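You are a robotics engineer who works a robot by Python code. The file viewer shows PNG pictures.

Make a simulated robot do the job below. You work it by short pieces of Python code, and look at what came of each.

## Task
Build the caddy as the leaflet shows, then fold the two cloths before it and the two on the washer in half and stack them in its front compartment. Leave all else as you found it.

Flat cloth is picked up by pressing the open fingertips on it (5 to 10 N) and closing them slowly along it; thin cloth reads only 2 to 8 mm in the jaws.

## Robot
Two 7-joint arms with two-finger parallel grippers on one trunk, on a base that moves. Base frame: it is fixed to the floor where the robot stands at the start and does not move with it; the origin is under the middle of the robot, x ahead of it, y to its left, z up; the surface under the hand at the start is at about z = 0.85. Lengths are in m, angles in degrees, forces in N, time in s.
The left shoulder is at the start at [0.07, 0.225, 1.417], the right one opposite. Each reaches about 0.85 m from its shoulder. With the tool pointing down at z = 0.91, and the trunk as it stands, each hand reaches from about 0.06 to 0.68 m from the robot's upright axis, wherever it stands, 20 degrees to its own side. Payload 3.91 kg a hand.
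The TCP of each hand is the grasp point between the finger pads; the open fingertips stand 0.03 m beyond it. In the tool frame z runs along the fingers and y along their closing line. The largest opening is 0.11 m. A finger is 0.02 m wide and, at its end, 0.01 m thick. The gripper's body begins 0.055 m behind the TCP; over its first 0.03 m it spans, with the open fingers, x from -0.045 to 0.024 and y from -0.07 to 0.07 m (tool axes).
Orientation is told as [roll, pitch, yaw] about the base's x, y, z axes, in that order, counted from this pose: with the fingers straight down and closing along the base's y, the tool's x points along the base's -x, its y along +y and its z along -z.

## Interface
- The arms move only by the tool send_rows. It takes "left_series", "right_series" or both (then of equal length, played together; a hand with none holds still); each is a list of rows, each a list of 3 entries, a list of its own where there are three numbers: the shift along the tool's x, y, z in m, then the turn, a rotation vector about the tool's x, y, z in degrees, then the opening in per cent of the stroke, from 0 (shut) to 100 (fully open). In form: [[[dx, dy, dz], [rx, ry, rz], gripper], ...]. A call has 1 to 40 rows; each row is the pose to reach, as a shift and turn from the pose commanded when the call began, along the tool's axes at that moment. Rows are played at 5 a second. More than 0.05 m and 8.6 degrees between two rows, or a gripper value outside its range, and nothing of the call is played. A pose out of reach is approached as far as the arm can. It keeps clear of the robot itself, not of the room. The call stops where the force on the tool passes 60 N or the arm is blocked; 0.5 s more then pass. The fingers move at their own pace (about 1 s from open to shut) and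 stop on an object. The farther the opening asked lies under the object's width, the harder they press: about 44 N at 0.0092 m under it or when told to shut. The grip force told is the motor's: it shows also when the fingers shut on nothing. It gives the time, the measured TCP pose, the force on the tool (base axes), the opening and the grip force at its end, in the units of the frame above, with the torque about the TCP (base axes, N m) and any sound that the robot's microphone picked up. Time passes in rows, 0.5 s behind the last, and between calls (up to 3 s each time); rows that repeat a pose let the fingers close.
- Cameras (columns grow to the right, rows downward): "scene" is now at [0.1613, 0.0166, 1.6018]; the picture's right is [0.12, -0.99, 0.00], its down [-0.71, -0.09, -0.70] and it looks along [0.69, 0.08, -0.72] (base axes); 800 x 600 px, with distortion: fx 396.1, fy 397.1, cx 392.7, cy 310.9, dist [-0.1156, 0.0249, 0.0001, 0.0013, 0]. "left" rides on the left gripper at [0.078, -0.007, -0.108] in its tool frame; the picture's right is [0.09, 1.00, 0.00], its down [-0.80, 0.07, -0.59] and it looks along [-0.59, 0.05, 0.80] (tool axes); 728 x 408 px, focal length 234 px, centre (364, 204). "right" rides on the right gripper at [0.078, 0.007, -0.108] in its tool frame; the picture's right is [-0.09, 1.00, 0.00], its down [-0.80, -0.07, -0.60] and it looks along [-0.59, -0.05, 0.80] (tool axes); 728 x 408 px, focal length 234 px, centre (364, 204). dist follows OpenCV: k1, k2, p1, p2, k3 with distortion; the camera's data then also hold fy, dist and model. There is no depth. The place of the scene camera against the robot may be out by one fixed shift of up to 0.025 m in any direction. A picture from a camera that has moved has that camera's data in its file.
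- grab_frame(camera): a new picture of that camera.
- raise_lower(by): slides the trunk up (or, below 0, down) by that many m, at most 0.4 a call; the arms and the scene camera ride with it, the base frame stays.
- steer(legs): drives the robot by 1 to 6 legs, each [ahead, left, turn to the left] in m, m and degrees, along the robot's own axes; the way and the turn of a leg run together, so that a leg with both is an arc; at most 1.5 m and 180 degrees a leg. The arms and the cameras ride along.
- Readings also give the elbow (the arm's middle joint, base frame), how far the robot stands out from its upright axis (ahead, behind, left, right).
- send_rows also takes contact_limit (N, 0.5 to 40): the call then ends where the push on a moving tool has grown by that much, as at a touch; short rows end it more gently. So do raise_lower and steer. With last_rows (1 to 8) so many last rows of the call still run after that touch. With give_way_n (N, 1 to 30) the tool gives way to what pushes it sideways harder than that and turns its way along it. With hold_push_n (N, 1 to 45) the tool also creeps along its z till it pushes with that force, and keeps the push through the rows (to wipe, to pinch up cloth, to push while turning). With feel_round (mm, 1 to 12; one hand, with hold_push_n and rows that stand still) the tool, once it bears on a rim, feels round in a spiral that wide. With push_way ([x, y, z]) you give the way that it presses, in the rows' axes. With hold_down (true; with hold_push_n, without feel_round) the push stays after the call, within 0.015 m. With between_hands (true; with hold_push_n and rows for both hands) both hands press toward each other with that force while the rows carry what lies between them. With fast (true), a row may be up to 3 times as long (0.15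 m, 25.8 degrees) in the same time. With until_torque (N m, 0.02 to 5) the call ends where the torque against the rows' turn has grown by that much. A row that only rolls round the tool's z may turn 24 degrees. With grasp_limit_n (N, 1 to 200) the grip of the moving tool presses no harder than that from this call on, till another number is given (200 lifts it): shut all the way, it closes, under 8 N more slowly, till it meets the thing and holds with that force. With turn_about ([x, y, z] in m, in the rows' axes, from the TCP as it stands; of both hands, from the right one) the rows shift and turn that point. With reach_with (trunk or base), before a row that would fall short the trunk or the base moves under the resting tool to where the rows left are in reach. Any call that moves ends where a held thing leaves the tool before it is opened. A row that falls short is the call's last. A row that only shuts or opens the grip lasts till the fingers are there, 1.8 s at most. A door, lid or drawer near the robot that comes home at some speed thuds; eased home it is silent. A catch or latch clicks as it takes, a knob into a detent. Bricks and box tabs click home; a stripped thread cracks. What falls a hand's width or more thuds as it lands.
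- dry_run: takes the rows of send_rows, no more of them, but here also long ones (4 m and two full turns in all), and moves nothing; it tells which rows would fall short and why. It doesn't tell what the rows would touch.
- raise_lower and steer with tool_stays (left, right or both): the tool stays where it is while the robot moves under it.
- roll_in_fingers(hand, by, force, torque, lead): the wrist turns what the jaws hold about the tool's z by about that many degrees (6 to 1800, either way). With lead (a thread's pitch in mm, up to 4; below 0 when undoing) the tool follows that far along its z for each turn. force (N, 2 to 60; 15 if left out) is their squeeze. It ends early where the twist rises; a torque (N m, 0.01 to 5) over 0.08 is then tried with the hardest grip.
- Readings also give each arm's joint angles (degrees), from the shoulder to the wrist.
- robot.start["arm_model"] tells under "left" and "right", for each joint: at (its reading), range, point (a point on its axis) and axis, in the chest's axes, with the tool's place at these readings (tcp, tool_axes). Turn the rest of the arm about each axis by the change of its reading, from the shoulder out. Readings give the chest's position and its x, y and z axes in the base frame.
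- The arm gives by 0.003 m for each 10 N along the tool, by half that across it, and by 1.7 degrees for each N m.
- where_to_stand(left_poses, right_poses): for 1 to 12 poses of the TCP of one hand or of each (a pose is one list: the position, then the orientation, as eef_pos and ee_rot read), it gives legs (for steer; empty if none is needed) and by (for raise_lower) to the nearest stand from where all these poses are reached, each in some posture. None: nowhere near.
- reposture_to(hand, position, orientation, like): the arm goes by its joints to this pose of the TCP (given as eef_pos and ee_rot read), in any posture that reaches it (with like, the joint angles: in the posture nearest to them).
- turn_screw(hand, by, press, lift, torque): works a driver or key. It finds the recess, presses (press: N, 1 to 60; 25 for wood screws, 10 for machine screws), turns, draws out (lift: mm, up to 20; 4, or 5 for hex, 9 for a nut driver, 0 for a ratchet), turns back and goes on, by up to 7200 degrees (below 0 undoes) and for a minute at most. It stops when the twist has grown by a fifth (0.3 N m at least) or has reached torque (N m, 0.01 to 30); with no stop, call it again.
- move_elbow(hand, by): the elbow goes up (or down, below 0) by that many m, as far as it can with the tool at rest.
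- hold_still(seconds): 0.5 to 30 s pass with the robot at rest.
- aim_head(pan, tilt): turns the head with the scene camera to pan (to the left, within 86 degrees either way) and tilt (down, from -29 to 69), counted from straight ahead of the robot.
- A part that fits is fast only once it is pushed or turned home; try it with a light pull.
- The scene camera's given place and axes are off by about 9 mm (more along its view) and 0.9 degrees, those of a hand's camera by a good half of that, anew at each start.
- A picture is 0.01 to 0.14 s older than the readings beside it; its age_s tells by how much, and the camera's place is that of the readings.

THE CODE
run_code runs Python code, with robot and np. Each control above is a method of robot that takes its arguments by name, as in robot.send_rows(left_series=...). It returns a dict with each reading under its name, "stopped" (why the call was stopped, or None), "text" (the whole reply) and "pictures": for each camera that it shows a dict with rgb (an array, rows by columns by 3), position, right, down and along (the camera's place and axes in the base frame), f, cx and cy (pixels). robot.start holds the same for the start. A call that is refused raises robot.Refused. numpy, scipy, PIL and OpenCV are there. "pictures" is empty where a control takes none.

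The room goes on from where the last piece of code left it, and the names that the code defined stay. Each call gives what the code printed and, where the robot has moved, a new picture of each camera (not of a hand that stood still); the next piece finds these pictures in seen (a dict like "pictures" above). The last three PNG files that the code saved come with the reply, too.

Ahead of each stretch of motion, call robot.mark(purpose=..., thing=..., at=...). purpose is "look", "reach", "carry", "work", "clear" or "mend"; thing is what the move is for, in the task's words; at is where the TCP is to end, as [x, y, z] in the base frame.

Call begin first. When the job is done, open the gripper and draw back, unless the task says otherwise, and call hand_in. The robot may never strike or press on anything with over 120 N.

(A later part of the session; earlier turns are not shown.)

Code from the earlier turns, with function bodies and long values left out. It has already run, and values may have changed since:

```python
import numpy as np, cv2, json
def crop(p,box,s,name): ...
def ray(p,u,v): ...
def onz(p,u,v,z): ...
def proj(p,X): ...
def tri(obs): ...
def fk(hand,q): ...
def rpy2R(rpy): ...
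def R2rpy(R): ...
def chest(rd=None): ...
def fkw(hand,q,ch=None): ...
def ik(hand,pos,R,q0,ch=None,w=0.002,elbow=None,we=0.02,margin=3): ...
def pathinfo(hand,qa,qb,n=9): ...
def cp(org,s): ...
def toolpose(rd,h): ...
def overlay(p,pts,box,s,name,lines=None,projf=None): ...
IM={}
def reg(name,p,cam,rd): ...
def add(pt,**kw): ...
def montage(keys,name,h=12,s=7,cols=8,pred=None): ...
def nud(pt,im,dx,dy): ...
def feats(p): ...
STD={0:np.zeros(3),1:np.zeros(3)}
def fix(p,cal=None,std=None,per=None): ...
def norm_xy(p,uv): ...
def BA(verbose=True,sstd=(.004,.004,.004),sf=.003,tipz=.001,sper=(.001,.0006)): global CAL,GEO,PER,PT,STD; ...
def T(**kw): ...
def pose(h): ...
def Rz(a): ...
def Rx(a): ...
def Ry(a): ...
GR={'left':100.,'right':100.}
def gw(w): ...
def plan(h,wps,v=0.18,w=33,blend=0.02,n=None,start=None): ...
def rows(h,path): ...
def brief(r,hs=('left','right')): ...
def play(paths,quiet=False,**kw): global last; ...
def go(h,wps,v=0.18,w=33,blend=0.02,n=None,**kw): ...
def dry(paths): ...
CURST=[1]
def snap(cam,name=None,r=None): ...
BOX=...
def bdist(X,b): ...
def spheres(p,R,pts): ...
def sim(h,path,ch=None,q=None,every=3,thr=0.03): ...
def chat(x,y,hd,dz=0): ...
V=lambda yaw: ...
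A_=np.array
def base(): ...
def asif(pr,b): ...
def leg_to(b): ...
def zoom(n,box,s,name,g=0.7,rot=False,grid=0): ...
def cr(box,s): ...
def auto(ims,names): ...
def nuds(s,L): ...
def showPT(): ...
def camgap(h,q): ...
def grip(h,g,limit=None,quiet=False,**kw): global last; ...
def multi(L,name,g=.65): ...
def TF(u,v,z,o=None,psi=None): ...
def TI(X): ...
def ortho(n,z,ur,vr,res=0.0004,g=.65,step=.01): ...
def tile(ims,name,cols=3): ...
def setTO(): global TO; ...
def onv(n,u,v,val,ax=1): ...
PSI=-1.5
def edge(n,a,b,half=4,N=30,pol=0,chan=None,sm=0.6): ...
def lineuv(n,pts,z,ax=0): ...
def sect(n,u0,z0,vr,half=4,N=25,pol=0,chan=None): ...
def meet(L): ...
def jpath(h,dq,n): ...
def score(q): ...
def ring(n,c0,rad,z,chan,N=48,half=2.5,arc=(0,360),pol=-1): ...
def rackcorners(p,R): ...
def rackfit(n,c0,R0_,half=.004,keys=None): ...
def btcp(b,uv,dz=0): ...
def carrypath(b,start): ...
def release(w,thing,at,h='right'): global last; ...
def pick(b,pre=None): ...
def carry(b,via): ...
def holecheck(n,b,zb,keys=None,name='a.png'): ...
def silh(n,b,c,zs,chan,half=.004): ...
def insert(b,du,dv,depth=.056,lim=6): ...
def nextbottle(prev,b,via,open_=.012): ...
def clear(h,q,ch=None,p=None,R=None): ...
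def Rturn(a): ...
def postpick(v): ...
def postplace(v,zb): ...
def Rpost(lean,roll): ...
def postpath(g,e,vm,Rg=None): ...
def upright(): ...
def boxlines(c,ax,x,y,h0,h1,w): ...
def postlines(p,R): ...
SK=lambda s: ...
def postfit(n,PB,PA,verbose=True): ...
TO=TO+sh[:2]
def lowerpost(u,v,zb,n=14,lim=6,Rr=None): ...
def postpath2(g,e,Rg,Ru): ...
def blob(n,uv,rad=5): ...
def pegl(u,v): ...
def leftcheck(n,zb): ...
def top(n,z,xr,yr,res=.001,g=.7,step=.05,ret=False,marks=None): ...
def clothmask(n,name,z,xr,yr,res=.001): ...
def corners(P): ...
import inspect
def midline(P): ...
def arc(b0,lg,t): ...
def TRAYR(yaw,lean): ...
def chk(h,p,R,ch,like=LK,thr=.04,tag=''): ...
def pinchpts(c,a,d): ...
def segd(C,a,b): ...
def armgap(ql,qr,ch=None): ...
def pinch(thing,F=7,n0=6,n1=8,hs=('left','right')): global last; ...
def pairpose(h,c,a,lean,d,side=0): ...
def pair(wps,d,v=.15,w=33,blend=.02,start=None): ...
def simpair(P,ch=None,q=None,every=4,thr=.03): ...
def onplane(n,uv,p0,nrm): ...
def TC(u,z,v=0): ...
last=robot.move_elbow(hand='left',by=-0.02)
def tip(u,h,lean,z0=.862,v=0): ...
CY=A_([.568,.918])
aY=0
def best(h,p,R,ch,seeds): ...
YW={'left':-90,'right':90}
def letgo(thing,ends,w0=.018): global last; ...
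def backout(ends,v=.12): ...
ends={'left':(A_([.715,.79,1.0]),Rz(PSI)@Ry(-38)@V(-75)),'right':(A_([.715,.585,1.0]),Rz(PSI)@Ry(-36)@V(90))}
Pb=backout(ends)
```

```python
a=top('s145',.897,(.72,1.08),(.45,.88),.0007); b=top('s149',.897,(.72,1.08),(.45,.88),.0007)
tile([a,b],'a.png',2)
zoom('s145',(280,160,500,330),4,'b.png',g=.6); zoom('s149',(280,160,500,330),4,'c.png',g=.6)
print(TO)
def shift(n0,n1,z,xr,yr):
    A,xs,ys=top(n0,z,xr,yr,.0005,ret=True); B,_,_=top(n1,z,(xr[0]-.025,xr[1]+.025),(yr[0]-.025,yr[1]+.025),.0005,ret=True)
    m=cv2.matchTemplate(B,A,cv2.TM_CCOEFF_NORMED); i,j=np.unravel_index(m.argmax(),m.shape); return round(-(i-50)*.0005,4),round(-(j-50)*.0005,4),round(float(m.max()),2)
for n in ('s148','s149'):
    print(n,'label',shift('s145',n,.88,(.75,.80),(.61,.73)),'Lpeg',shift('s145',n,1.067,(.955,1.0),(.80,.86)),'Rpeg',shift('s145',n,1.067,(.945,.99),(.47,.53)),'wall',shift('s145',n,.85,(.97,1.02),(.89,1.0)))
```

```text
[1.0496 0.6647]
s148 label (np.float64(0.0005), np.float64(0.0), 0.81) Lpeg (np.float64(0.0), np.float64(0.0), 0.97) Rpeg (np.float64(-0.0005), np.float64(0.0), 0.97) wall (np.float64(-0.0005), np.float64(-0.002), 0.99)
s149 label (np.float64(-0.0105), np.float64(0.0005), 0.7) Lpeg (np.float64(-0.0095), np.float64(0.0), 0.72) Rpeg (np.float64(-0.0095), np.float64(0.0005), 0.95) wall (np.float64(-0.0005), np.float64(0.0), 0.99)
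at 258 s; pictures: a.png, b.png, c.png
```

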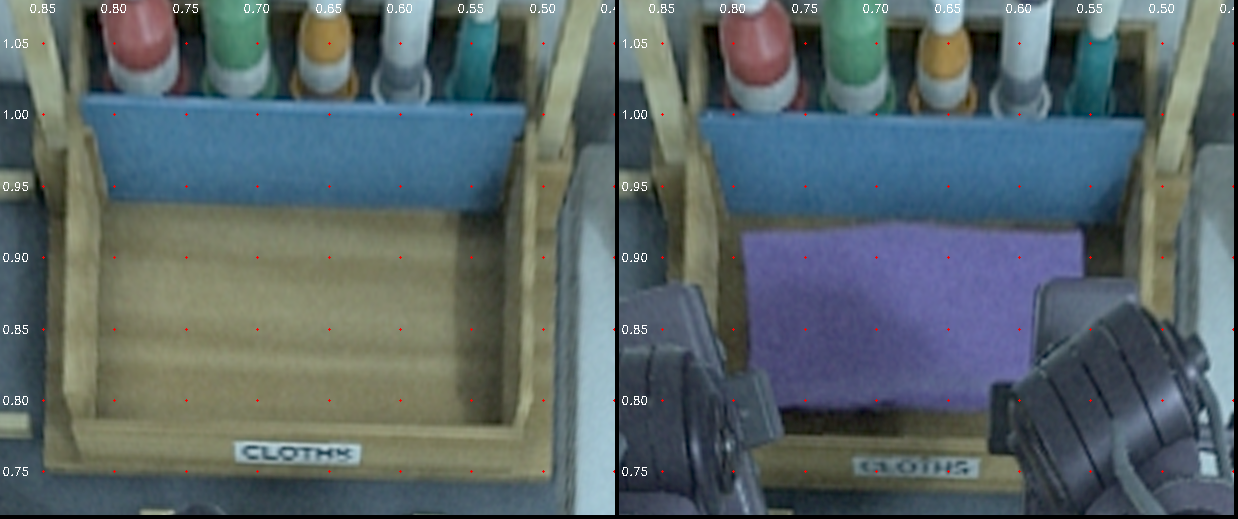

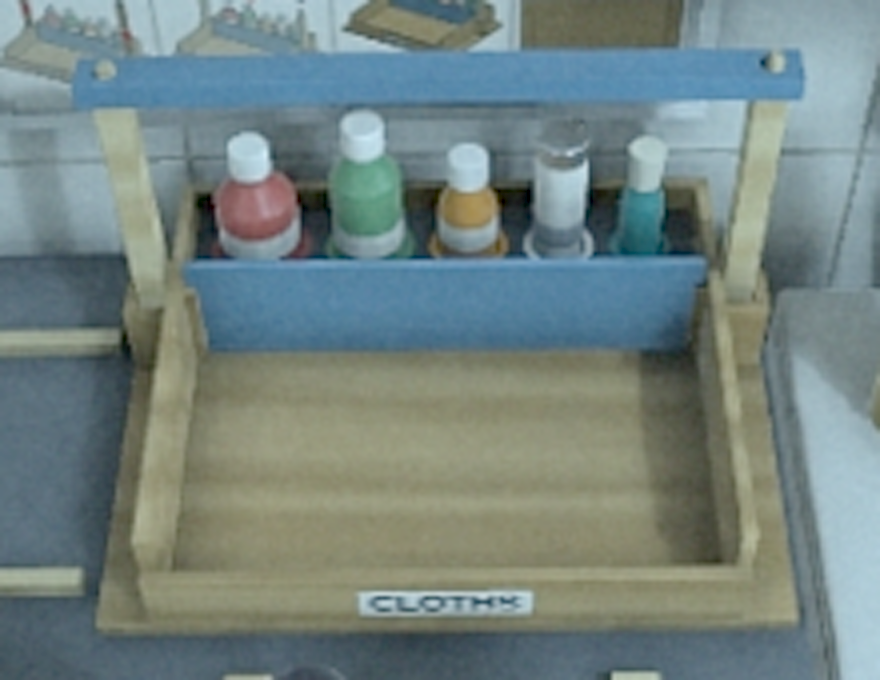

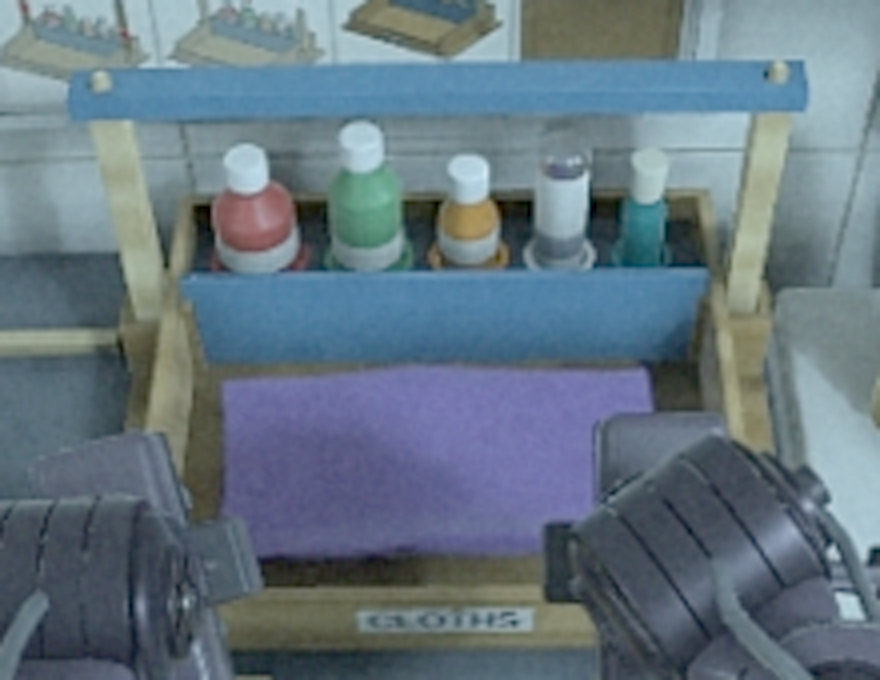

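```python
f=fix(IM['r148'])
for uv in [(414,60),(411,150),(410,228),(484,40),(460,200)]: print('r148',uv,[TI(onz(f,*uv,z)).round(3) for z in (.897,.905)])
TO=TO+A_([-.010,0.0003])
f=fix(IM['r149'])
for uv in [(373,50),(380,200),(385,40),(388,200)]: print('r149',uv,[TI(onz(f,*uv,z)).round(3) for z in (.897,.905)])
f=fix(IM['s149'])
for uv in [(390,306.5),(390,309.5)]: print('s149',uv,[TI(onz(f,*uv,z)).round(3) for z in (.897,.905)])
for k in ('tray','bottles','postL','postR','handle'): BOX[k]=([BOX[k][0][0]-.01]+list(BOX[k][0][1:]),[BOX[k][1][0]-.01]+list(BOX[k][1][1:]))
zoom('r149',(230,10,450,250),4,'a.png',g=.55); zoom('l149',(290,50,490,240),4,'b.png',g=.55)
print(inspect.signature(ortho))
```

```text
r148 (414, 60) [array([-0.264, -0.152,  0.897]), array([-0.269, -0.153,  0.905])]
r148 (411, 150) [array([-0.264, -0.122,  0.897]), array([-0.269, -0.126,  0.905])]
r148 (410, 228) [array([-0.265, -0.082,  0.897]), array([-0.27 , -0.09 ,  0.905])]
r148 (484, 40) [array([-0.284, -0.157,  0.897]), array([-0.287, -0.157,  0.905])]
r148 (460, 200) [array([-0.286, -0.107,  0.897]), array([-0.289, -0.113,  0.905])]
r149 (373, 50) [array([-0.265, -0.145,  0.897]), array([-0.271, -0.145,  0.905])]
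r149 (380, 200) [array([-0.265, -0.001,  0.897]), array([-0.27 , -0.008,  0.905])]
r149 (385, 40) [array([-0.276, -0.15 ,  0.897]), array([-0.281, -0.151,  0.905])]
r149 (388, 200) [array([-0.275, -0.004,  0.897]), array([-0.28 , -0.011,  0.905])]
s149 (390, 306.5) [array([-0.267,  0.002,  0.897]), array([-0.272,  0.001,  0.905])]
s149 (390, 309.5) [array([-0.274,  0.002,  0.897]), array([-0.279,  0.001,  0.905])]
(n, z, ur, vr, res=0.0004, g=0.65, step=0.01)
at 258 s; pictures: a.png, b.png
```

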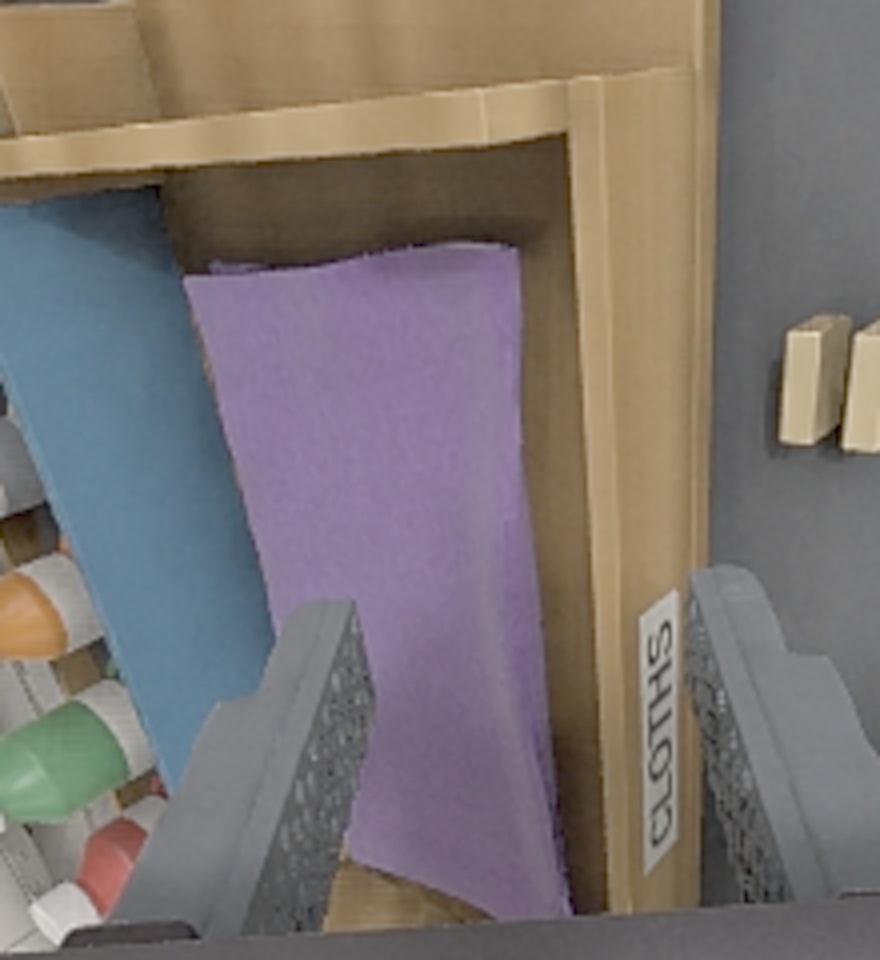

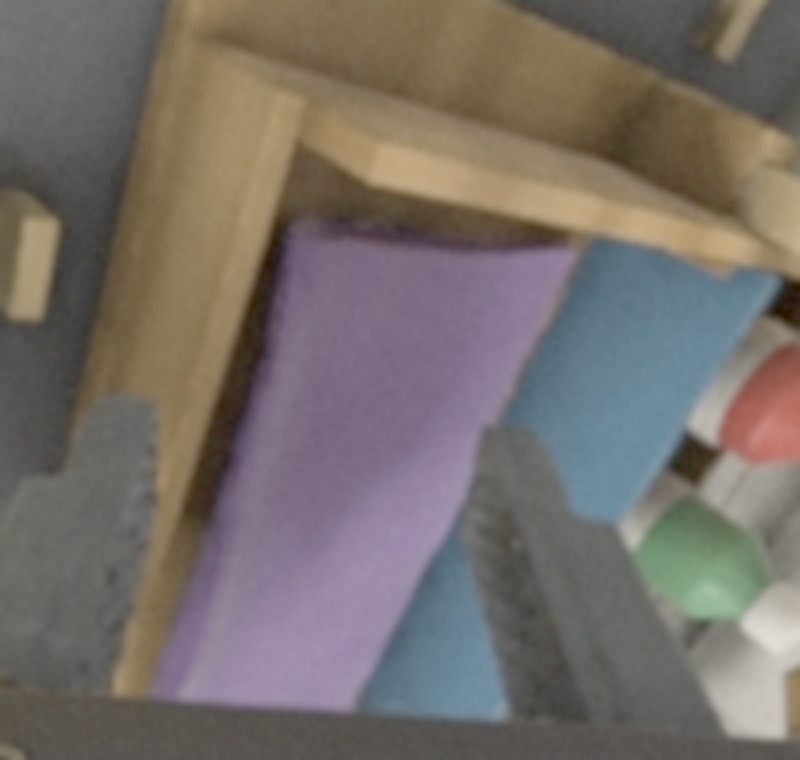

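```python
tile([ortho(n,.872,(-.29,-.06),(-.17,.17),.0006,step=.02) for n in ('s149','r149','l149')],'a.png',2)
YW={'left':90,'right':90}
CY=A_([.568,.916]); aY=0; dY=.09; sd=5
pl,Rl=pairpose('left',[CY[0],CY[1],.890],aY,0,dY,sd); pr,Rr_=pairpose('right',[CY[0],CY[1],.890],aY,0,dY,sd)
pathL=plan('left',[([.665,.85,1.0],Ry(-32)@V(0),None),([.615,.90,.975],Ry(-20)@Rx(3)@V(60),None),(pl+[0.005,-.012,.04],Ry(-3)@Rx(sd)@V(90),None),(pl,Rl,None)],v=.14,w=40,blend=.015)
n=len(pathL); k=int(n*.38)
pathR=plan('right',[([.64,.64,.985],Ry(-22)@V(90),None),([.60,.73,.955],Ry(-10)@Rx(2)@V(90),None),(pr+[0.003,-.02,.035],Ry(-2)@Rx(sd)@V(90),None),(pr,Rr_,None)],v=.1,w=30,blend=.015,n=n-k//2)
pathR=[pose('right')+(GR['right'],)]*(k//2)+pathR
P4={'left':pathL,'right':pathR}; Q=simpair(P4,every=2,thr=.035); dry(P4)
```

```text
0  | [0.714 0.79  0.999] [  1   1 -18  98  20 -60 -76] {}  | [0.715 0.587 0.998] [ 15  14 -42  93  10 -68 -55] {}  gap 0.097
2  | [0.706 0.801 0.999] [ -1  -2 -16 100  24 -61 -72] {'trunk': 0.028}  | [0.715 0.587 0.998] [ 15  14 -42  93  10 -68 -55] {}  gap 0.095
4  | [0.696 0.813 0.999] [ -3  -7 -12 101  28 -61 -66] {'trunk': 0.005}  | [0.714 0.587 0.998] [ 15  14 -42  93  10 -68 -55] {}  gap 0.095
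6  | [0.686 0.825 0.999] [ -4 -11  -8 103  32 -61 -60] {'trunk': -0.019}  | [0.697 0.6   0.995] [ 14  13 -42  94  10 -72 -55] {}  gap 0.087
8  | [0.675 0.837 1.   ] [ -5 -16  -4 105  35 -62 -54] {'trunk': -0.043}  | [0.669 0.619 0.99 ] [ 13  11 -43  95   9 -77 -55] {}  gap 0.076
10  | [0.665 0.85  0.999] [ -5 -21   1 106  38 -62 -49] {'trunk': -0.066}  | [0.643 0.641 0.984] [ 12   8 -44  95   9 -82 -55] {}  gap 0.069
12  | [0.653 0.862 0.994] [ -5 -21   1 107  45 -63 -40] {'trunk': -0.066}  | [0.627 0.67  0.975] [ 12   4 -45  92   9 -84 -55] {}  gap 0.056
14  | [0.64  0.875 0.988] [ -4 -21   2 106  52 -64 -32] {'trunk': -0.064}  | [0.613 0.7   0.965] [ 12  -1 -45  87   9 -86 -54] {}  gap 0.047
16  | [0.627 0.888 0.981] [ -2 -21   4 106  59 -65 -24] {'trunk': -0.059}  | [0.6   0.731 0.955] [ 13  -6 -46  82   9 -87 -54] {}  gap 0.030
18  | [0.614 0.904 0.973] [  0 -21   7 104  67 -67 -19] {'trunk': -0.049}  | [0.588 0.761 0.943] [ 13 -10 -45  76   9 -86 -53] {'trunk': 0.024}  gap 0.007
20  | [0.595 0.944 0.954] [  5 -17  11  98  80 -70 -18] {'trunk': -0.015}  | [0.577 0.792 0.93 ] [ 13 -15 -44  70   8 -84 -53] {'trunk': 0.013}  gap 0.003
22  | [0.577 0.986 0.932] [  3   2   0  91  82 -87   5] {'lwall': 0.029, 'cam': 0.031}  | [0.57  0.815 0.909] [ 15 -20 -43  61   8 -81 -52] {'trunk': 0.013}  gap 0.017
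24  | [0.568 1.005 0.894] [  5  -4  11  84  72 -80   8] {'lwall': 0.013}  | [0.568 0.825 0.891] [ 17 -21 -42  54   1 -77 -46] {'trunk': 0.022}  gap 0.024
25  | [0.568 1.006 0.89 ] [  5  -4  12  83  71 -79   8] {'lwall': 0.012}  | [0.568 0.826 0.89 ] [ 18 -21 -42  53   0 -77 -45] {'trunk': 0.024}  gap 0.024
right hand would fall short: row 24, 25, 26 (row 24: the arm would meet the robot's body; short by 0.006 m and 0.0 degrees; the last pose is in reach with the trunk moved by -0.35 m; with reach_with the robot looks for a place from which the rows are in reach)
at 258 s; pictures: scene, a.png
```

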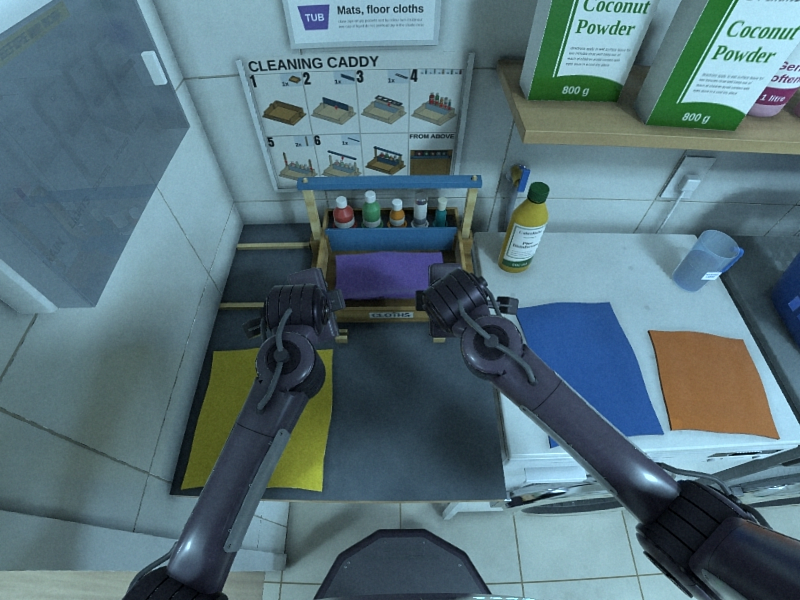

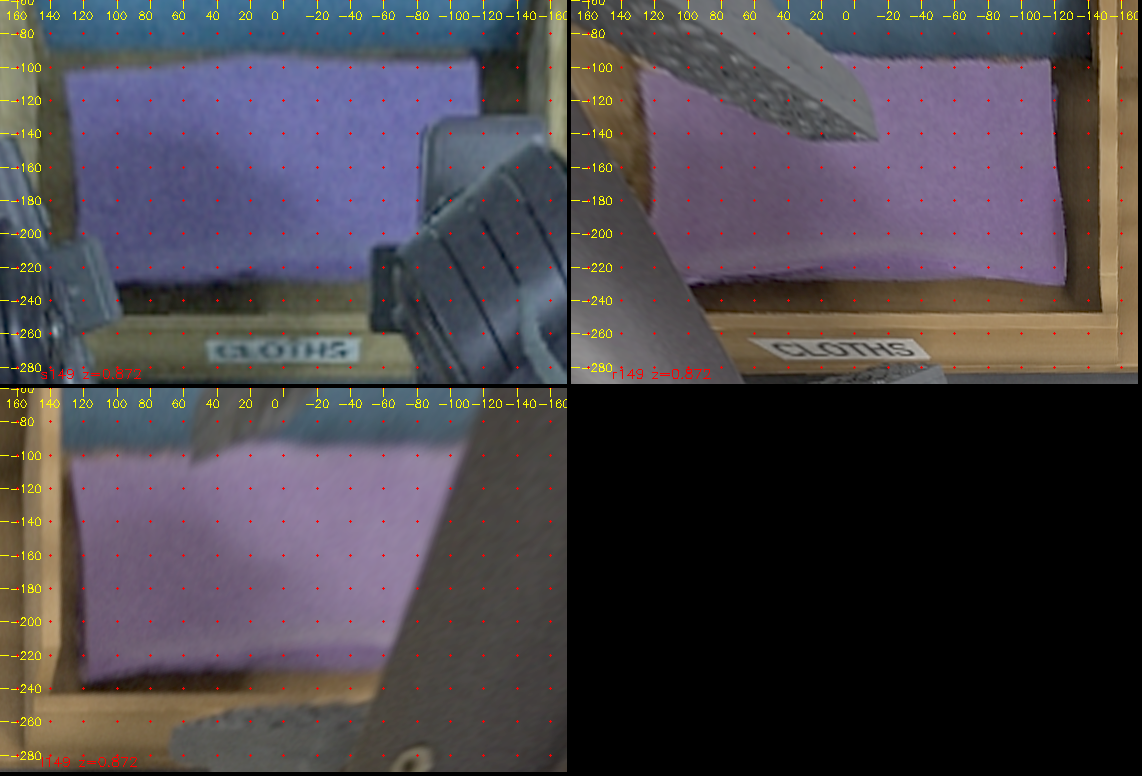

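```python
print('right alone'); 
ql=A_(last['left_joint angles']); qr=A_(last['right_joint angles'])
eL=pl+[0,-.005,.04]
qe,e,a,pts=ik('left',eL,Rl,[-5,7,11,92,-5,-88,88]); print(qe.round(),e)
for t in np.linspace(0,1,11):
    q=ql+(qe-ql)*t; p,R,pts=fkw('left',q); print(q.round(),p.round(3),R2rpy(R).round(),pts[3].round(2),{k:round(v,3) for k,v in clear('left',q).items() if v<.05},'gap %.3f'%armgap(q,qr))
# right arm as if the base stood elsewhere, left far away
for S in [tuple(base()),(.153,.70,0),(.153,.72,0),(.153,.661,10),(.14,.70,6)]:
    PL=[asif(x,S) for x in pathL]; 
    tgtL=asif((pl,Rl),S); tgtR=asif((pr,Rr_),S)
    a_=plan('left',[(tgtL[0]+[.08,-.03,.10],Ry(-30)@V(0),None),(tgtL[0]+[0,0,.04],tgtL[1],None),tgtL+(None,)],v=.14,w=40)
    b_=plan('right',[(tgtR[0]+[0,-.1,.06],tgtR[1],None),tgtR+(None,)],v=.14,w=40)
    b_=[pose('right')+(GR['right'],)]*len(a_)+b_
    print(S,end=' '); dry({'left':a_,'right':b_})
```

```text
right alone
[ -6.   3.  15.  99.  -7. -93.  83.] 3.944688126495806e-06
[  1.   2. -20.  99.  21. -60. -77.] [0.712 0.787 1.   ] [ 37.  -9. -80.] [0.25 0.89 1.12] {} gap 0.097
[ -0.   2. -16.  99.  18. -64. -61.] [0.705 0.809 0.99 ] [ 31. -16. -65.] [0.25 0.89 1.12] {} gap 0.103
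[ -1.   2. -13.  99.  15. -67. -45.] [0.696 0.83  0.98 ] [ 23. -21. -48.] [0.25 0.89 1.12] {} gap 0.112
[ -1.   2.  -9.  99.  12. -70. -29.] [0.685 0.852 0.971] [ 15. -23. -30.] [0.24 0.89 1.12] {} gap 0.125
[ -2.   2.  -6.  99.   9. -73. -13.] [0.673 0.874 0.962] [  7. -23. -12.] [0.24 0.9  1.12] {'cam': 0.048} gap 0.144
[ -3.   2.  -2.  99.   7. -77.   3.] [0.659 0.896 0.954] [  1. -20.   6.] [0.24 0.9  1.12] {'cam': 0.044} gap 0.167
[ -4.   3.   1.  99.   4. -80.  19.] [0.644 0.917 0.947] [ -3. -16.  24.] [0.23 0.9  1.12] {'cam': 0.041} gap 0.196
[ -4.   3.   5.  99.   1. -83.  35.] [0.627 0.939 0.941] [ -5. -12.  40.] [0.23 0.9  1.12] {'lwall': 0.04, 'cam': 0.044} gap 0.228
[ -5.   3.   8.  99.  -2. -86.  51.] [0.609 0.96  0.937] [-4. -8. 57.] [0.22 0.9  1.12] {'lwall': 0.026} gap 0.233
[ -6.   3.  12.  99.  -5. -89.  67.] [0.589 0.981 0.933] [-2. -6. 73.] [0.22 0.9  1.12] {'lwall': 0.019} gap 0.240
[ -6.   3.  15.  99.  -7. -93.  83.] [0.568 1.001 0.93 ] [ 0. -5. 90.] [0.22 0.91 1.12] {'lwall': 0.017} gap 0.254
(np.float64(0.1531), np.float64(0.6612), np.float64(-0.5)) right hand would fall short: row 21 (row 21: the arm would meet the robot's body; short by 0.01 m and 0.0 degrees; the last pose is in reach with the trunk moved by -0.35 m; with reach_with the robot looks for a place from which the rows are in reach)
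(0.153, 0.7, 0) every row is in reach
(0.153, 0.72, 0) every row is in reach
(0.153, 0.661, 10) every row is in reach
(0.14, 0.7, 6) every row is in reach
at 258 s; pictures: scene
```

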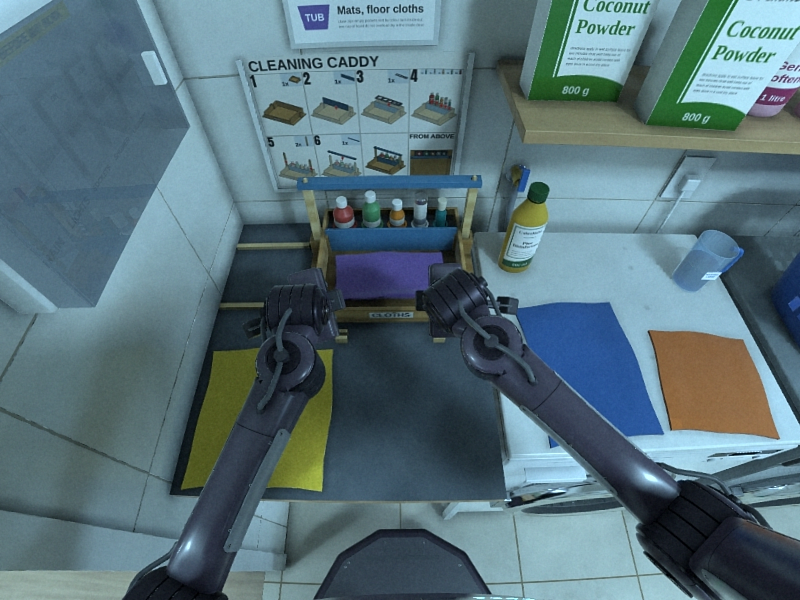

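```python
SY=(.153,.68,9); chY=chat(*SY)
for h,q in (('left',ql),('right',qr)):
    p,R,pts=fkw(h,q,chY); print('arrive',h,p.round(3),pts[3].round(2),{k:round(v,3) for k,v in clear(h,q,chY).items() if v<.06})
qe,e,a,pts=ik('left',eL,Rl,[0,8,0,90,0,-90,90],chY); print(qe.round(),e,pts[3].round(2))
for t in np.linspace(0,1,6):
    q=ql+(qe-ql)*t; p,R,pts=fkw('left',q,chY); print(q.round(),p.round(3),pts[3].round(2),{k:round(v,3) for k,v in clear('left',q,chY).items() if v<.05},'gap %.3f'%armgap(q,qr,chY))
stR=fkw('right',qr,chY)[:2]
b_=plan('right',[(pr+[0.01,-.03,.04],Ry(-3)@Rx(sd)@V(90),None),(pr,Rr_,None)],v=.12,w=30,blend=.015,start=stR)
a_=plan('left',[(pl,Rl,None)],start=(eL,Rl),n=len(b_))
Q=simpair({'left':a_,'right':b_},chY,{'left':qe,'right':qr})
cy=A_([CY[0],CY[1],.884])
liftY=[(cy+[0,-.012,.04],0,2,0,sd),(cy+[.025,-.09,.105],0,16,0,sd),([.66,.76,1.045],0,34,0,sd)]
Pl=pair(liftY,dY,v=.12,start={'left':(pl,Rl),'right':(pr,Rr_)})
Q2=simpair(Pl,chY,Q,every=2)
ch0=chat(.153,.661,0)
for h in Q2:
    p,R,pts=fkw(h,Q2[h],ch0); print('back',h,p.round(3),pts[3].round(2),{k:round(v,3) for k,v in clear(h,Q2[h],ch0).items() if v<.06})
```

```text
arrive left [0.678 0.895 1.004] [0.21 0.92 1.12] {'trunk': 0.05}
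arrive right [0.712 0.696 1.003] [0.36 0.42 1.14] {}
[  2.   5.  -1.  92.  -4. -93.  86.] 1.0853052038238333e-06 [0.21 0.94 1.12]
[  1.   2. -20.  99.  21. -60. -77.] [0.678 0.895 1.004] [0.21 0.92 1.12] {} gap 0.097
[  1.   3. -16.  97.  16. -67. -44.] [0.662 0.915 0.983] [0.21 0.92 1.12] {} gap 0.094
[  1.   3. -12.  96.  11. -73. -12.] [0.643 0.936 0.964] [0.21 0.93 1.12] {'cam': 0.048} gap 0.105
[  1.   4.  -9.  94.   6. -80.  21.] [0.62  0.958 0.949] [0.21 0.93 1.12] {'lwall': 0.023, 'cam': 0.042} gap 0.137
[  1.   4.  -5.  93.   1. -86.  53.] [0.595 0.979 0.938] [0.21 0.93 1.12] {'lwall': 0.009} gap 0.161
[  2.   5.  -1.  92.  -4. -93.  86.] [0.568 1.001 0.93 ] [0.21 0.94 1.12] {'lwall': 0.017} gap 0.160
0  | [0.568 1.001 0.93 ] [  2   5  -1  92  -4 -93  86] {'lwall': 0.017}  | [0.71  0.697 1.002] [ 15  15 -42  94  10 -69 -55] {}  gap 0.158
4  | [0.568 1.002 0.919] [  2   5  -1  90  -4 -91  86] {'lwall': 0.016}  | [0.651 0.741 0.97 ] [ 12   5 -40  90   9 -79 -54] {}  gap 0.106
8  | [0.568 1.005 0.896] [  2   5  -1  86  -3 -87  86] {'lwall': 0.013}  | [0.586 0.791 0.933] [  9  -7 -36  81   8 -85 -53] {'trunk': 0.024}  gap 0.056
12  | [0.568 1.006 0.89 ] [  2   5  -1  85  -3 -86  86] {'lwall': 0.012}  | [0.568 0.826 0.89 ] [ 11 -14 -35  67   8 -80 -52] {'trunk': 0.01}  gap 0.024
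0  | [0.568 1.005 0.892] [  2   5  -1  85  -3 -86  86] {'lwall': 0.013}  | [0.568 0.825 0.892] [ 11 -14 -35  67   8 -81 -52] {'trunk': 0.01}  gap 0.024
2  | [0.569 0.994 0.917] [  0   5  -2  91  -3 -89  86] {'lwall': 0.024}  | [0.569 0.814 0.917] [  9 -11 -37  75   9 -84 -52] {'trunk': 0.013}  gap 0.024
4  | [0.578 0.963 0.95 ] [ -2   5  -7  99  -1 -89  90] {}  | [0.578 0.783 0.95 ] [  7  -4 -39  87  10 -87 -52] {}  gap 0.024
6  | [0.59  0.928 0.979] [ -3   7 -13 104   1 -87  95] {}  | [0.59  0.748 0.979] [  6   4 -41  98  10 -87 -51] {}  gap 0.024
8  | [0.612 0.897 1.005] [  0  10 -20 106   4 -83 100] {}  | [0.612 0.717 1.005] [  6  10 -41 104  11 -85 -51] {}  gap 0.024
10  | [0.641 0.869 1.029] [  5  13 -29 106   9 -79 105] {}  | [0.641 0.689 1.029] [  7  16 -40 108  12 -81 -51] {}  gap 0.024
12  | [0.659 0.851 1.044] [  8  15 -34 105  12 -76 108] {}  | [0.659 0.671 1.044] [  8  20 -40 110  12 -78 -51] {}  gap 0.024
13  | [0.66  0.85  1.045] [  9  15 -35 105  12 -76 108] {}  | [0.66  0.67  1.045] [  8  20 -40 110  12 -78 -51] {}  gap 0.024
back left [0.68  0.75  1.045] [0.28 0.95 1.13] {'lwall': 0.05}
back right [0.652 0.572 1.045] [0.28 0.34 1.14] {'cam': 0.055}
at 258 s; pictures: none, as the robot has not moved
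```

```python
robot.mark(purpose="reach",thing="yellow cloth",at=[float(x) for x in pl])
last=robot.steer(legs=[leg_to(SY)]); brief(last); print(base())
CURST[0]=5; STD[5]=np.zeros(3); snap('scene','s150')
ql=A_(last['left_joint angles']); qr=A_(last['right_joint angles'])
eL=A_([.572,.975,.94]); qe,e,a,pts=ik('left',eL,Rl,[0,8,-5,92,0,-92,90]); print(qe.round(),e)
cl=min(min(v for k,v in clear('left',ql+(qe-ql)*t).items()) for t in np.linspace(0,1,21)); print('min clearance',cl)
if cl>.015 and not last['stopped']:
    last=robot.reposture_to(hand='left',position=eL.tolist(),orientation=[float(x) for x in R2rpy(Rl)],like=[float(x) for x in qe]); brief(last)
snap('scene','s151'); snap('left','l151'); snap('right','r151')
tile([top(n,.854,(.39,.75),(.75,1.10),.0006) for n in ('s150','l151')],'a.png',2)
```

```text
t=259.5 stopped=None
 left: [0.6871, 0.8991, 0.9983] [37.3, -9.0, -70.1] F=[1.5, -0.8, -0.1] M=[-0.05, 0.16, 0.1] w=0.0505 g=0.1 q=[0.8, 2.1, -19.8, 98.5, 20.8, -60.3, -76.8] el=[0.214, 0.924, 1.115]
 right: [0.7196, 0.7, 0.9985] [-36.0, 0.1, 98.0] F=[1.6, -0.1, -0.8] M=[-0.2, 0.09, 0.32] w=0.0502 g=0.0 q=[14.9, 15.0, -41.6, 93.9, 10.3, -68.2, -55.3] el=[0.36, 0.421, 1.136]
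 stops so far: 1
[0.1569 0.6818 8.6   ]
[  1.   5.  -6.  95.  -1. -95.  88.] 1.3353417713641407e-06
min clearance 0.030104789335435145
t=263.3 stopped=None
 left: [0.5715, 0.9751, 0.9399] [0.0, -4.8, 90.1] F=[-0.6, -0.7, 0.3] M=[-0.02, -0.06, 0.15] w=0.0505 g=0.1 q=[0.0, 5.1, -6.6, 96.2, 2.7, -95.3, 85.3] el=[0.208, 0.943, 1.116]
 right: [0.7194, 0.6991, 0.9986] [-36.0, 0.0, 98.0] F=[1.6, 0.2, -1.3] M=[-0.18, 0.01, 0.33] w=0.0502 g=0.1 q=[14.9, 15.0, -41.6, 93.9, 10.3, -68.3, -55.3] el=[0.36, 0.421, 1.135]
 stops so far: 1
at 263 s; pictures: scene, right, left, a.png
```

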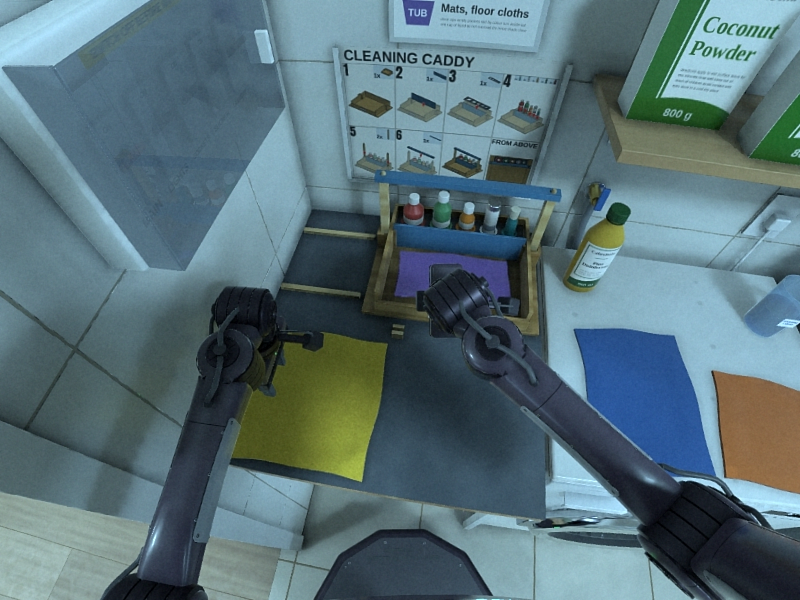

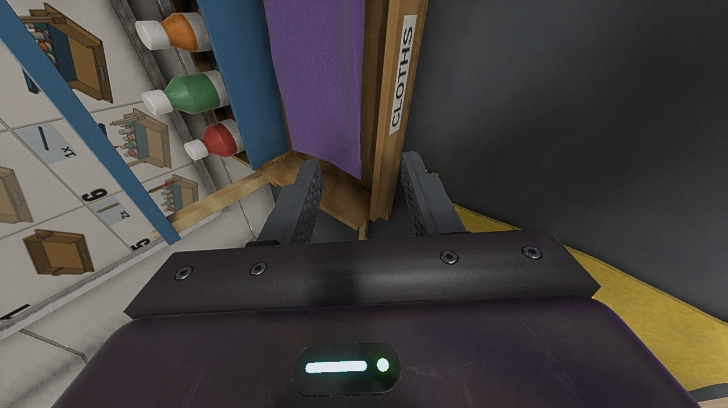

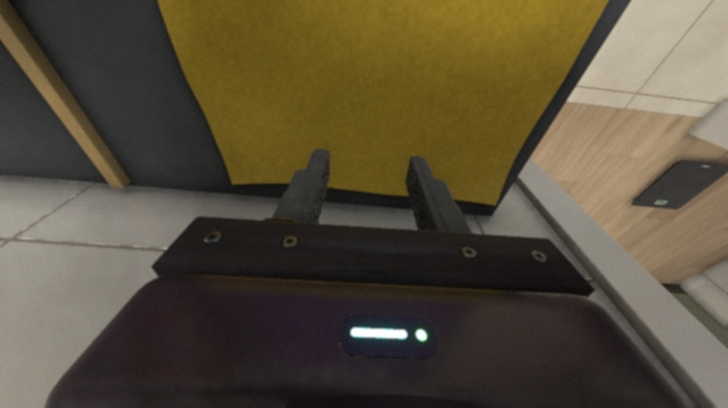

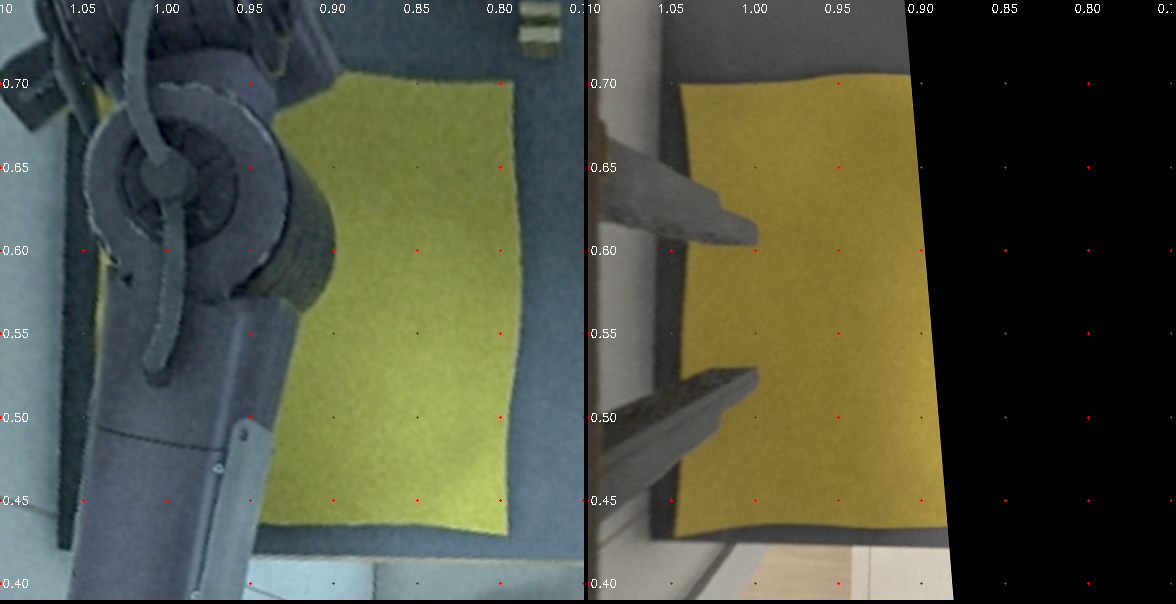

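```python
CY=A_([.567,.916])
pl,Rl=pairpose('left',[CY[0],CY[1],.889],aY,0,dY,sd); pr,Rr_=pairpose('right',[CY[0],CY[1],.889],aY,0,dY,sd)
b_=plan('right',[(pr+[0.01,-.025,.04],Ry(-3)@Rx(sd)@V(90),None),(pr,Rr_,None)],v=.12,w=30,blend=.015)
a_=plan('left',[(pl+[0,0,.02],Rl,None),(pl,Rl,None)],n=len(b_),v=.05,blend=.008)
P5={'left':a_,'right':b_}; Q=simpair(P5)
ext={h:P5[h]+[(P5[h][-1][0]+P5[h][-1][1][:,2]*.008,)+P5[h][-1][1:]] for h in P5}
t=robot.dry_run(**{h+'_series':rows(h,p) for h,p in ext.items()})['text']; print(t)
if t.startswith('every row'):
    r=play(P5); snap('scene','s152'); snap('right','r152'); snap('left','l152')
```

```text
0  | [0.571 0.975 0.94 ] [  1   5  -6  95   3 -95  85] {}  | [0.717 0.7   0.998] [ 15  14 -42  93  10 -69 -55] {}  gap 0.132
4  | [0.569 0.99  0.925] [  0   5  -4  93   2 -92  83] {'lwall': 0.028}  | [0.656 0.745 0.968] [ 12   5 -40  90   9 -79 -54] {}  gap 0.091
8  | [0.567 1.006 0.902] [  0   5  -2  89   1 -89  82] {'lwall': 0.012}  | [0.587 0.794 0.933] [  9  -7 -37  82   9 -86 -53] {'trunk': 0.025}  gap 0.053
12  | [0.567 1.006 0.889] [  1   5  -2  87   1 -86  82] {'lwall': 0.012}  | [0.567 0.826 0.889] [ 10 -13 -35  69   8 -81 -52] {'trunk': 0.008}  gap 0.024
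every row is in reach
t=267.1 stopped=stopped in row 13 (right hand): the arm was blocked (arm near the robot's body); the commanded pose is now the measured one
 left: [0.5678, 1.0058, 0.8904] [0.1, -5.2, 89.9] F=[-0.5, -0.3, -0.7] M=[-0.05, -0.02, 0.08] w=0.0505 g=0.1 q=[0.2, 5.1, -2.8, 87.7, 2.2, -87.0, 81.9] el=[0.209, 0.944, 1.116]
 right: [0.5685, 0.8218, 0.8964] [-0.5, -5.1, 90.1] F=[0.7, 0.2, 1.0] M=[0.0, 0.19, 0.04] w=0.0502 g=0.1 q=[13.5, -8.1, -34.2, 70.4, -28.9, -80.9, -17.5] el=[0.337, 0.537, 1.132]
 left joints allow a turn about the tool's z of: [360.0, -160.0] | right joints allow a turn about the tool's z of: [10.0, -270.0] | stops so far: 2 | stopped in row 13 (right hand): the arm was blocked (arm near the robot's body); the commanded pose is now the measured one
at 267 s; pictures: scene, right, left
```

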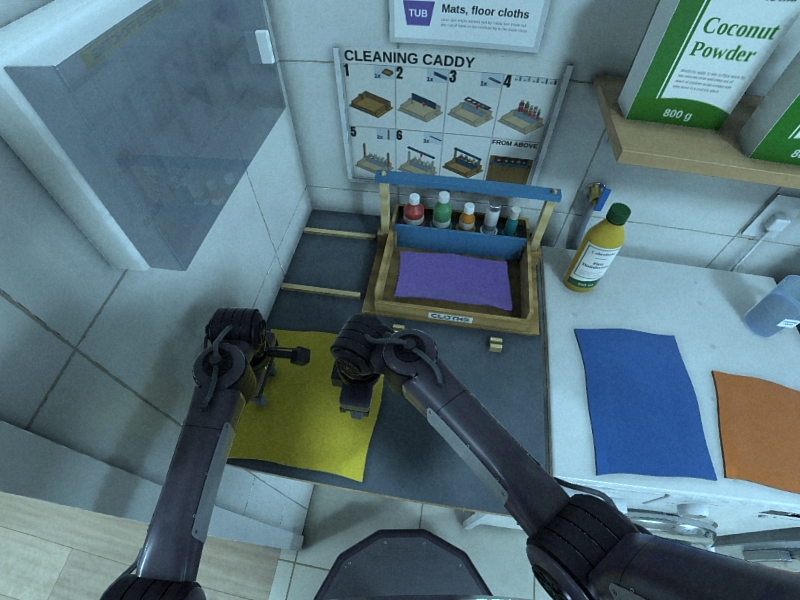

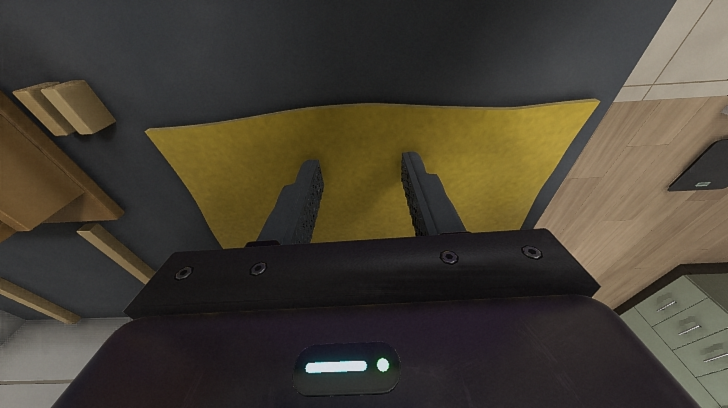

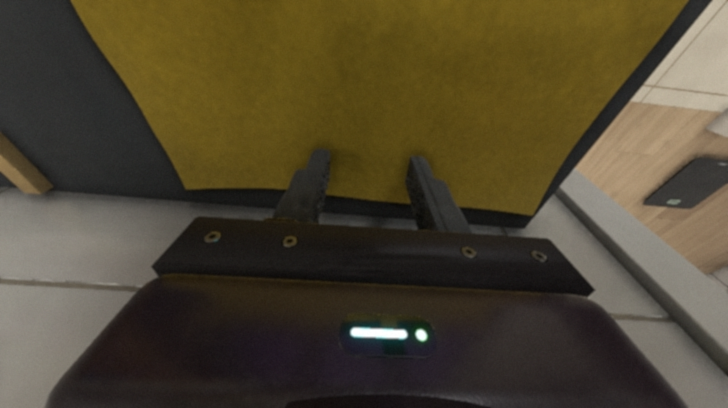

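```python
p,R=pose('right')
for y in (.826,.822,.818,.812):
    path=[(A_([.567,y,z]),Rr_,GR['right']) for z in (.893,.889,.885,.881,.877)]
    print(y,end=' '); dry({'right':path})
print(armgap(A_(last['left_joint angles']),A_(last['right_joint angles'])),clear('right',A_(last['right_joint angles'])))
print(fk('right',A_(last['right_joint angles']))[2].round(3))
```

```text
0.826 every row is in reach
0.822 every row is in reach
0.818 every row is in reach
0.812 every row is in reach
0.028038908785131447 {'table': 0.09968792296829398, 'washer': 0.25479338522978756, 'lwall': 0.1987344295729313, 'bwall': 0.4205273816931232, 'fuse': 0.16089549952135762, 'shelf': 0.35045439280722906, 'powder': 0.39370509788972413, 'ybottle': 0.4073338322782676, 'tray': 0.12789104264023152, 'bottles': 0.3345273816931231, 'postL': 0.32374280707711006, 'postR': 0.4131520113327003, 'handle': 0.3152616158594379, 'cam': 0.03892010065991087, 'trunk': 0.03781051728312548}
[[ 0.066 -0.158  0.   ]
 [ 0.066 -0.228 -0.   ]
 [ 0.087 -0.215 -0.087]
 [ 0.152 -0.174 -0.283]
 [ 0.384 -0.012 -0.322]
 [ 0.417  0.055 -0.326]
 [ 0.418  0.06  -0.381]]
at 267 s; pictures: scene
```

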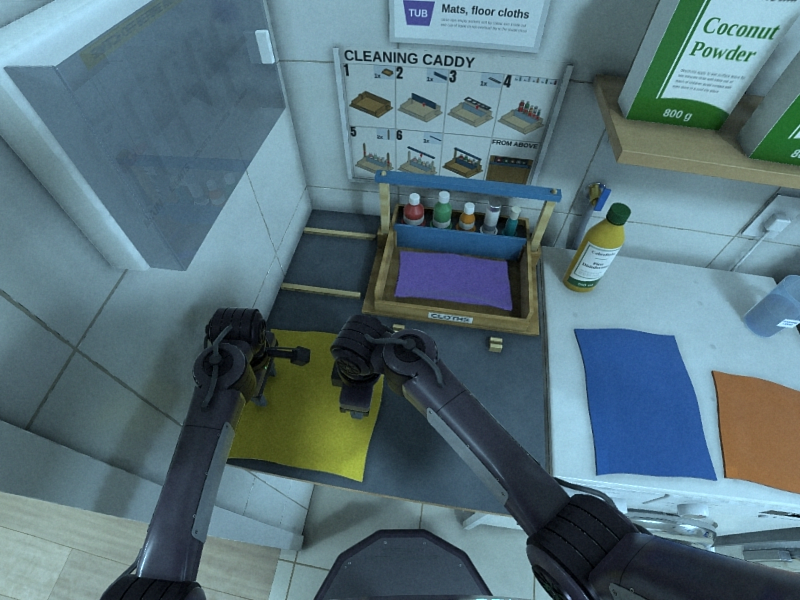

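```python
r=go('right',[([.567,.818,.888],Rr_,None)],n=3)
if not r['stopped']:
    pinch('yellow cloth',n0=4,n1=6)
    snap('scene','s153'); snap('right','r153'); snap('left','l153')
```

```text
t=268.8 stopped=None
 right: [0.5675, 0.818, 0.8882] [0.0, -5.0, 90.1] F=[-0.3, 1.1, 0.8] M=[-0.12, 0.01, 0.12] w=0.0502 g=0.0 q=[13.5, -7.7, -34.1, 69.4, -29.0, -80.0, -17.7] el=[0.337, 0.535, 1.131]
 right joints allow a turn about the tool's z of: [20.0, -270.0] | stops so far: 2
t=276.7 stopped=None
 left: [0.5688, 1.0068, 0.8837] [-0.2, -5.1, 90.0] F=[-1.2, -0.7, 7.0] M=[-0.03, -0.02, 0.09] w=0.0079 g=5.1 q=[0.5, 4.9, -2.5, 86.1, 2.2, -85.5, 81.5] el=[0.211, 0.944, 1.116]
 right: [0.5683, 0.8184, 0.8842] [-0.3, -5.2, 90.1] F=[1.2, 0.1, 7.4] M=[-0.1, 0.1, 0.29] w=0.0066 g=8.6 q=[14.0, -7.5, -34.7, 68.3, -28.5, -78.7, -17.7] el=[0.34, 0.534, 1.132]
 left joints allow a turn about the tool's z of: [360.0, -150.0] | right joints allow a turn about the tool's z of: [20.0, -270.0] | stops so far: 2
at 277 s; pictures: scene, right, left
```

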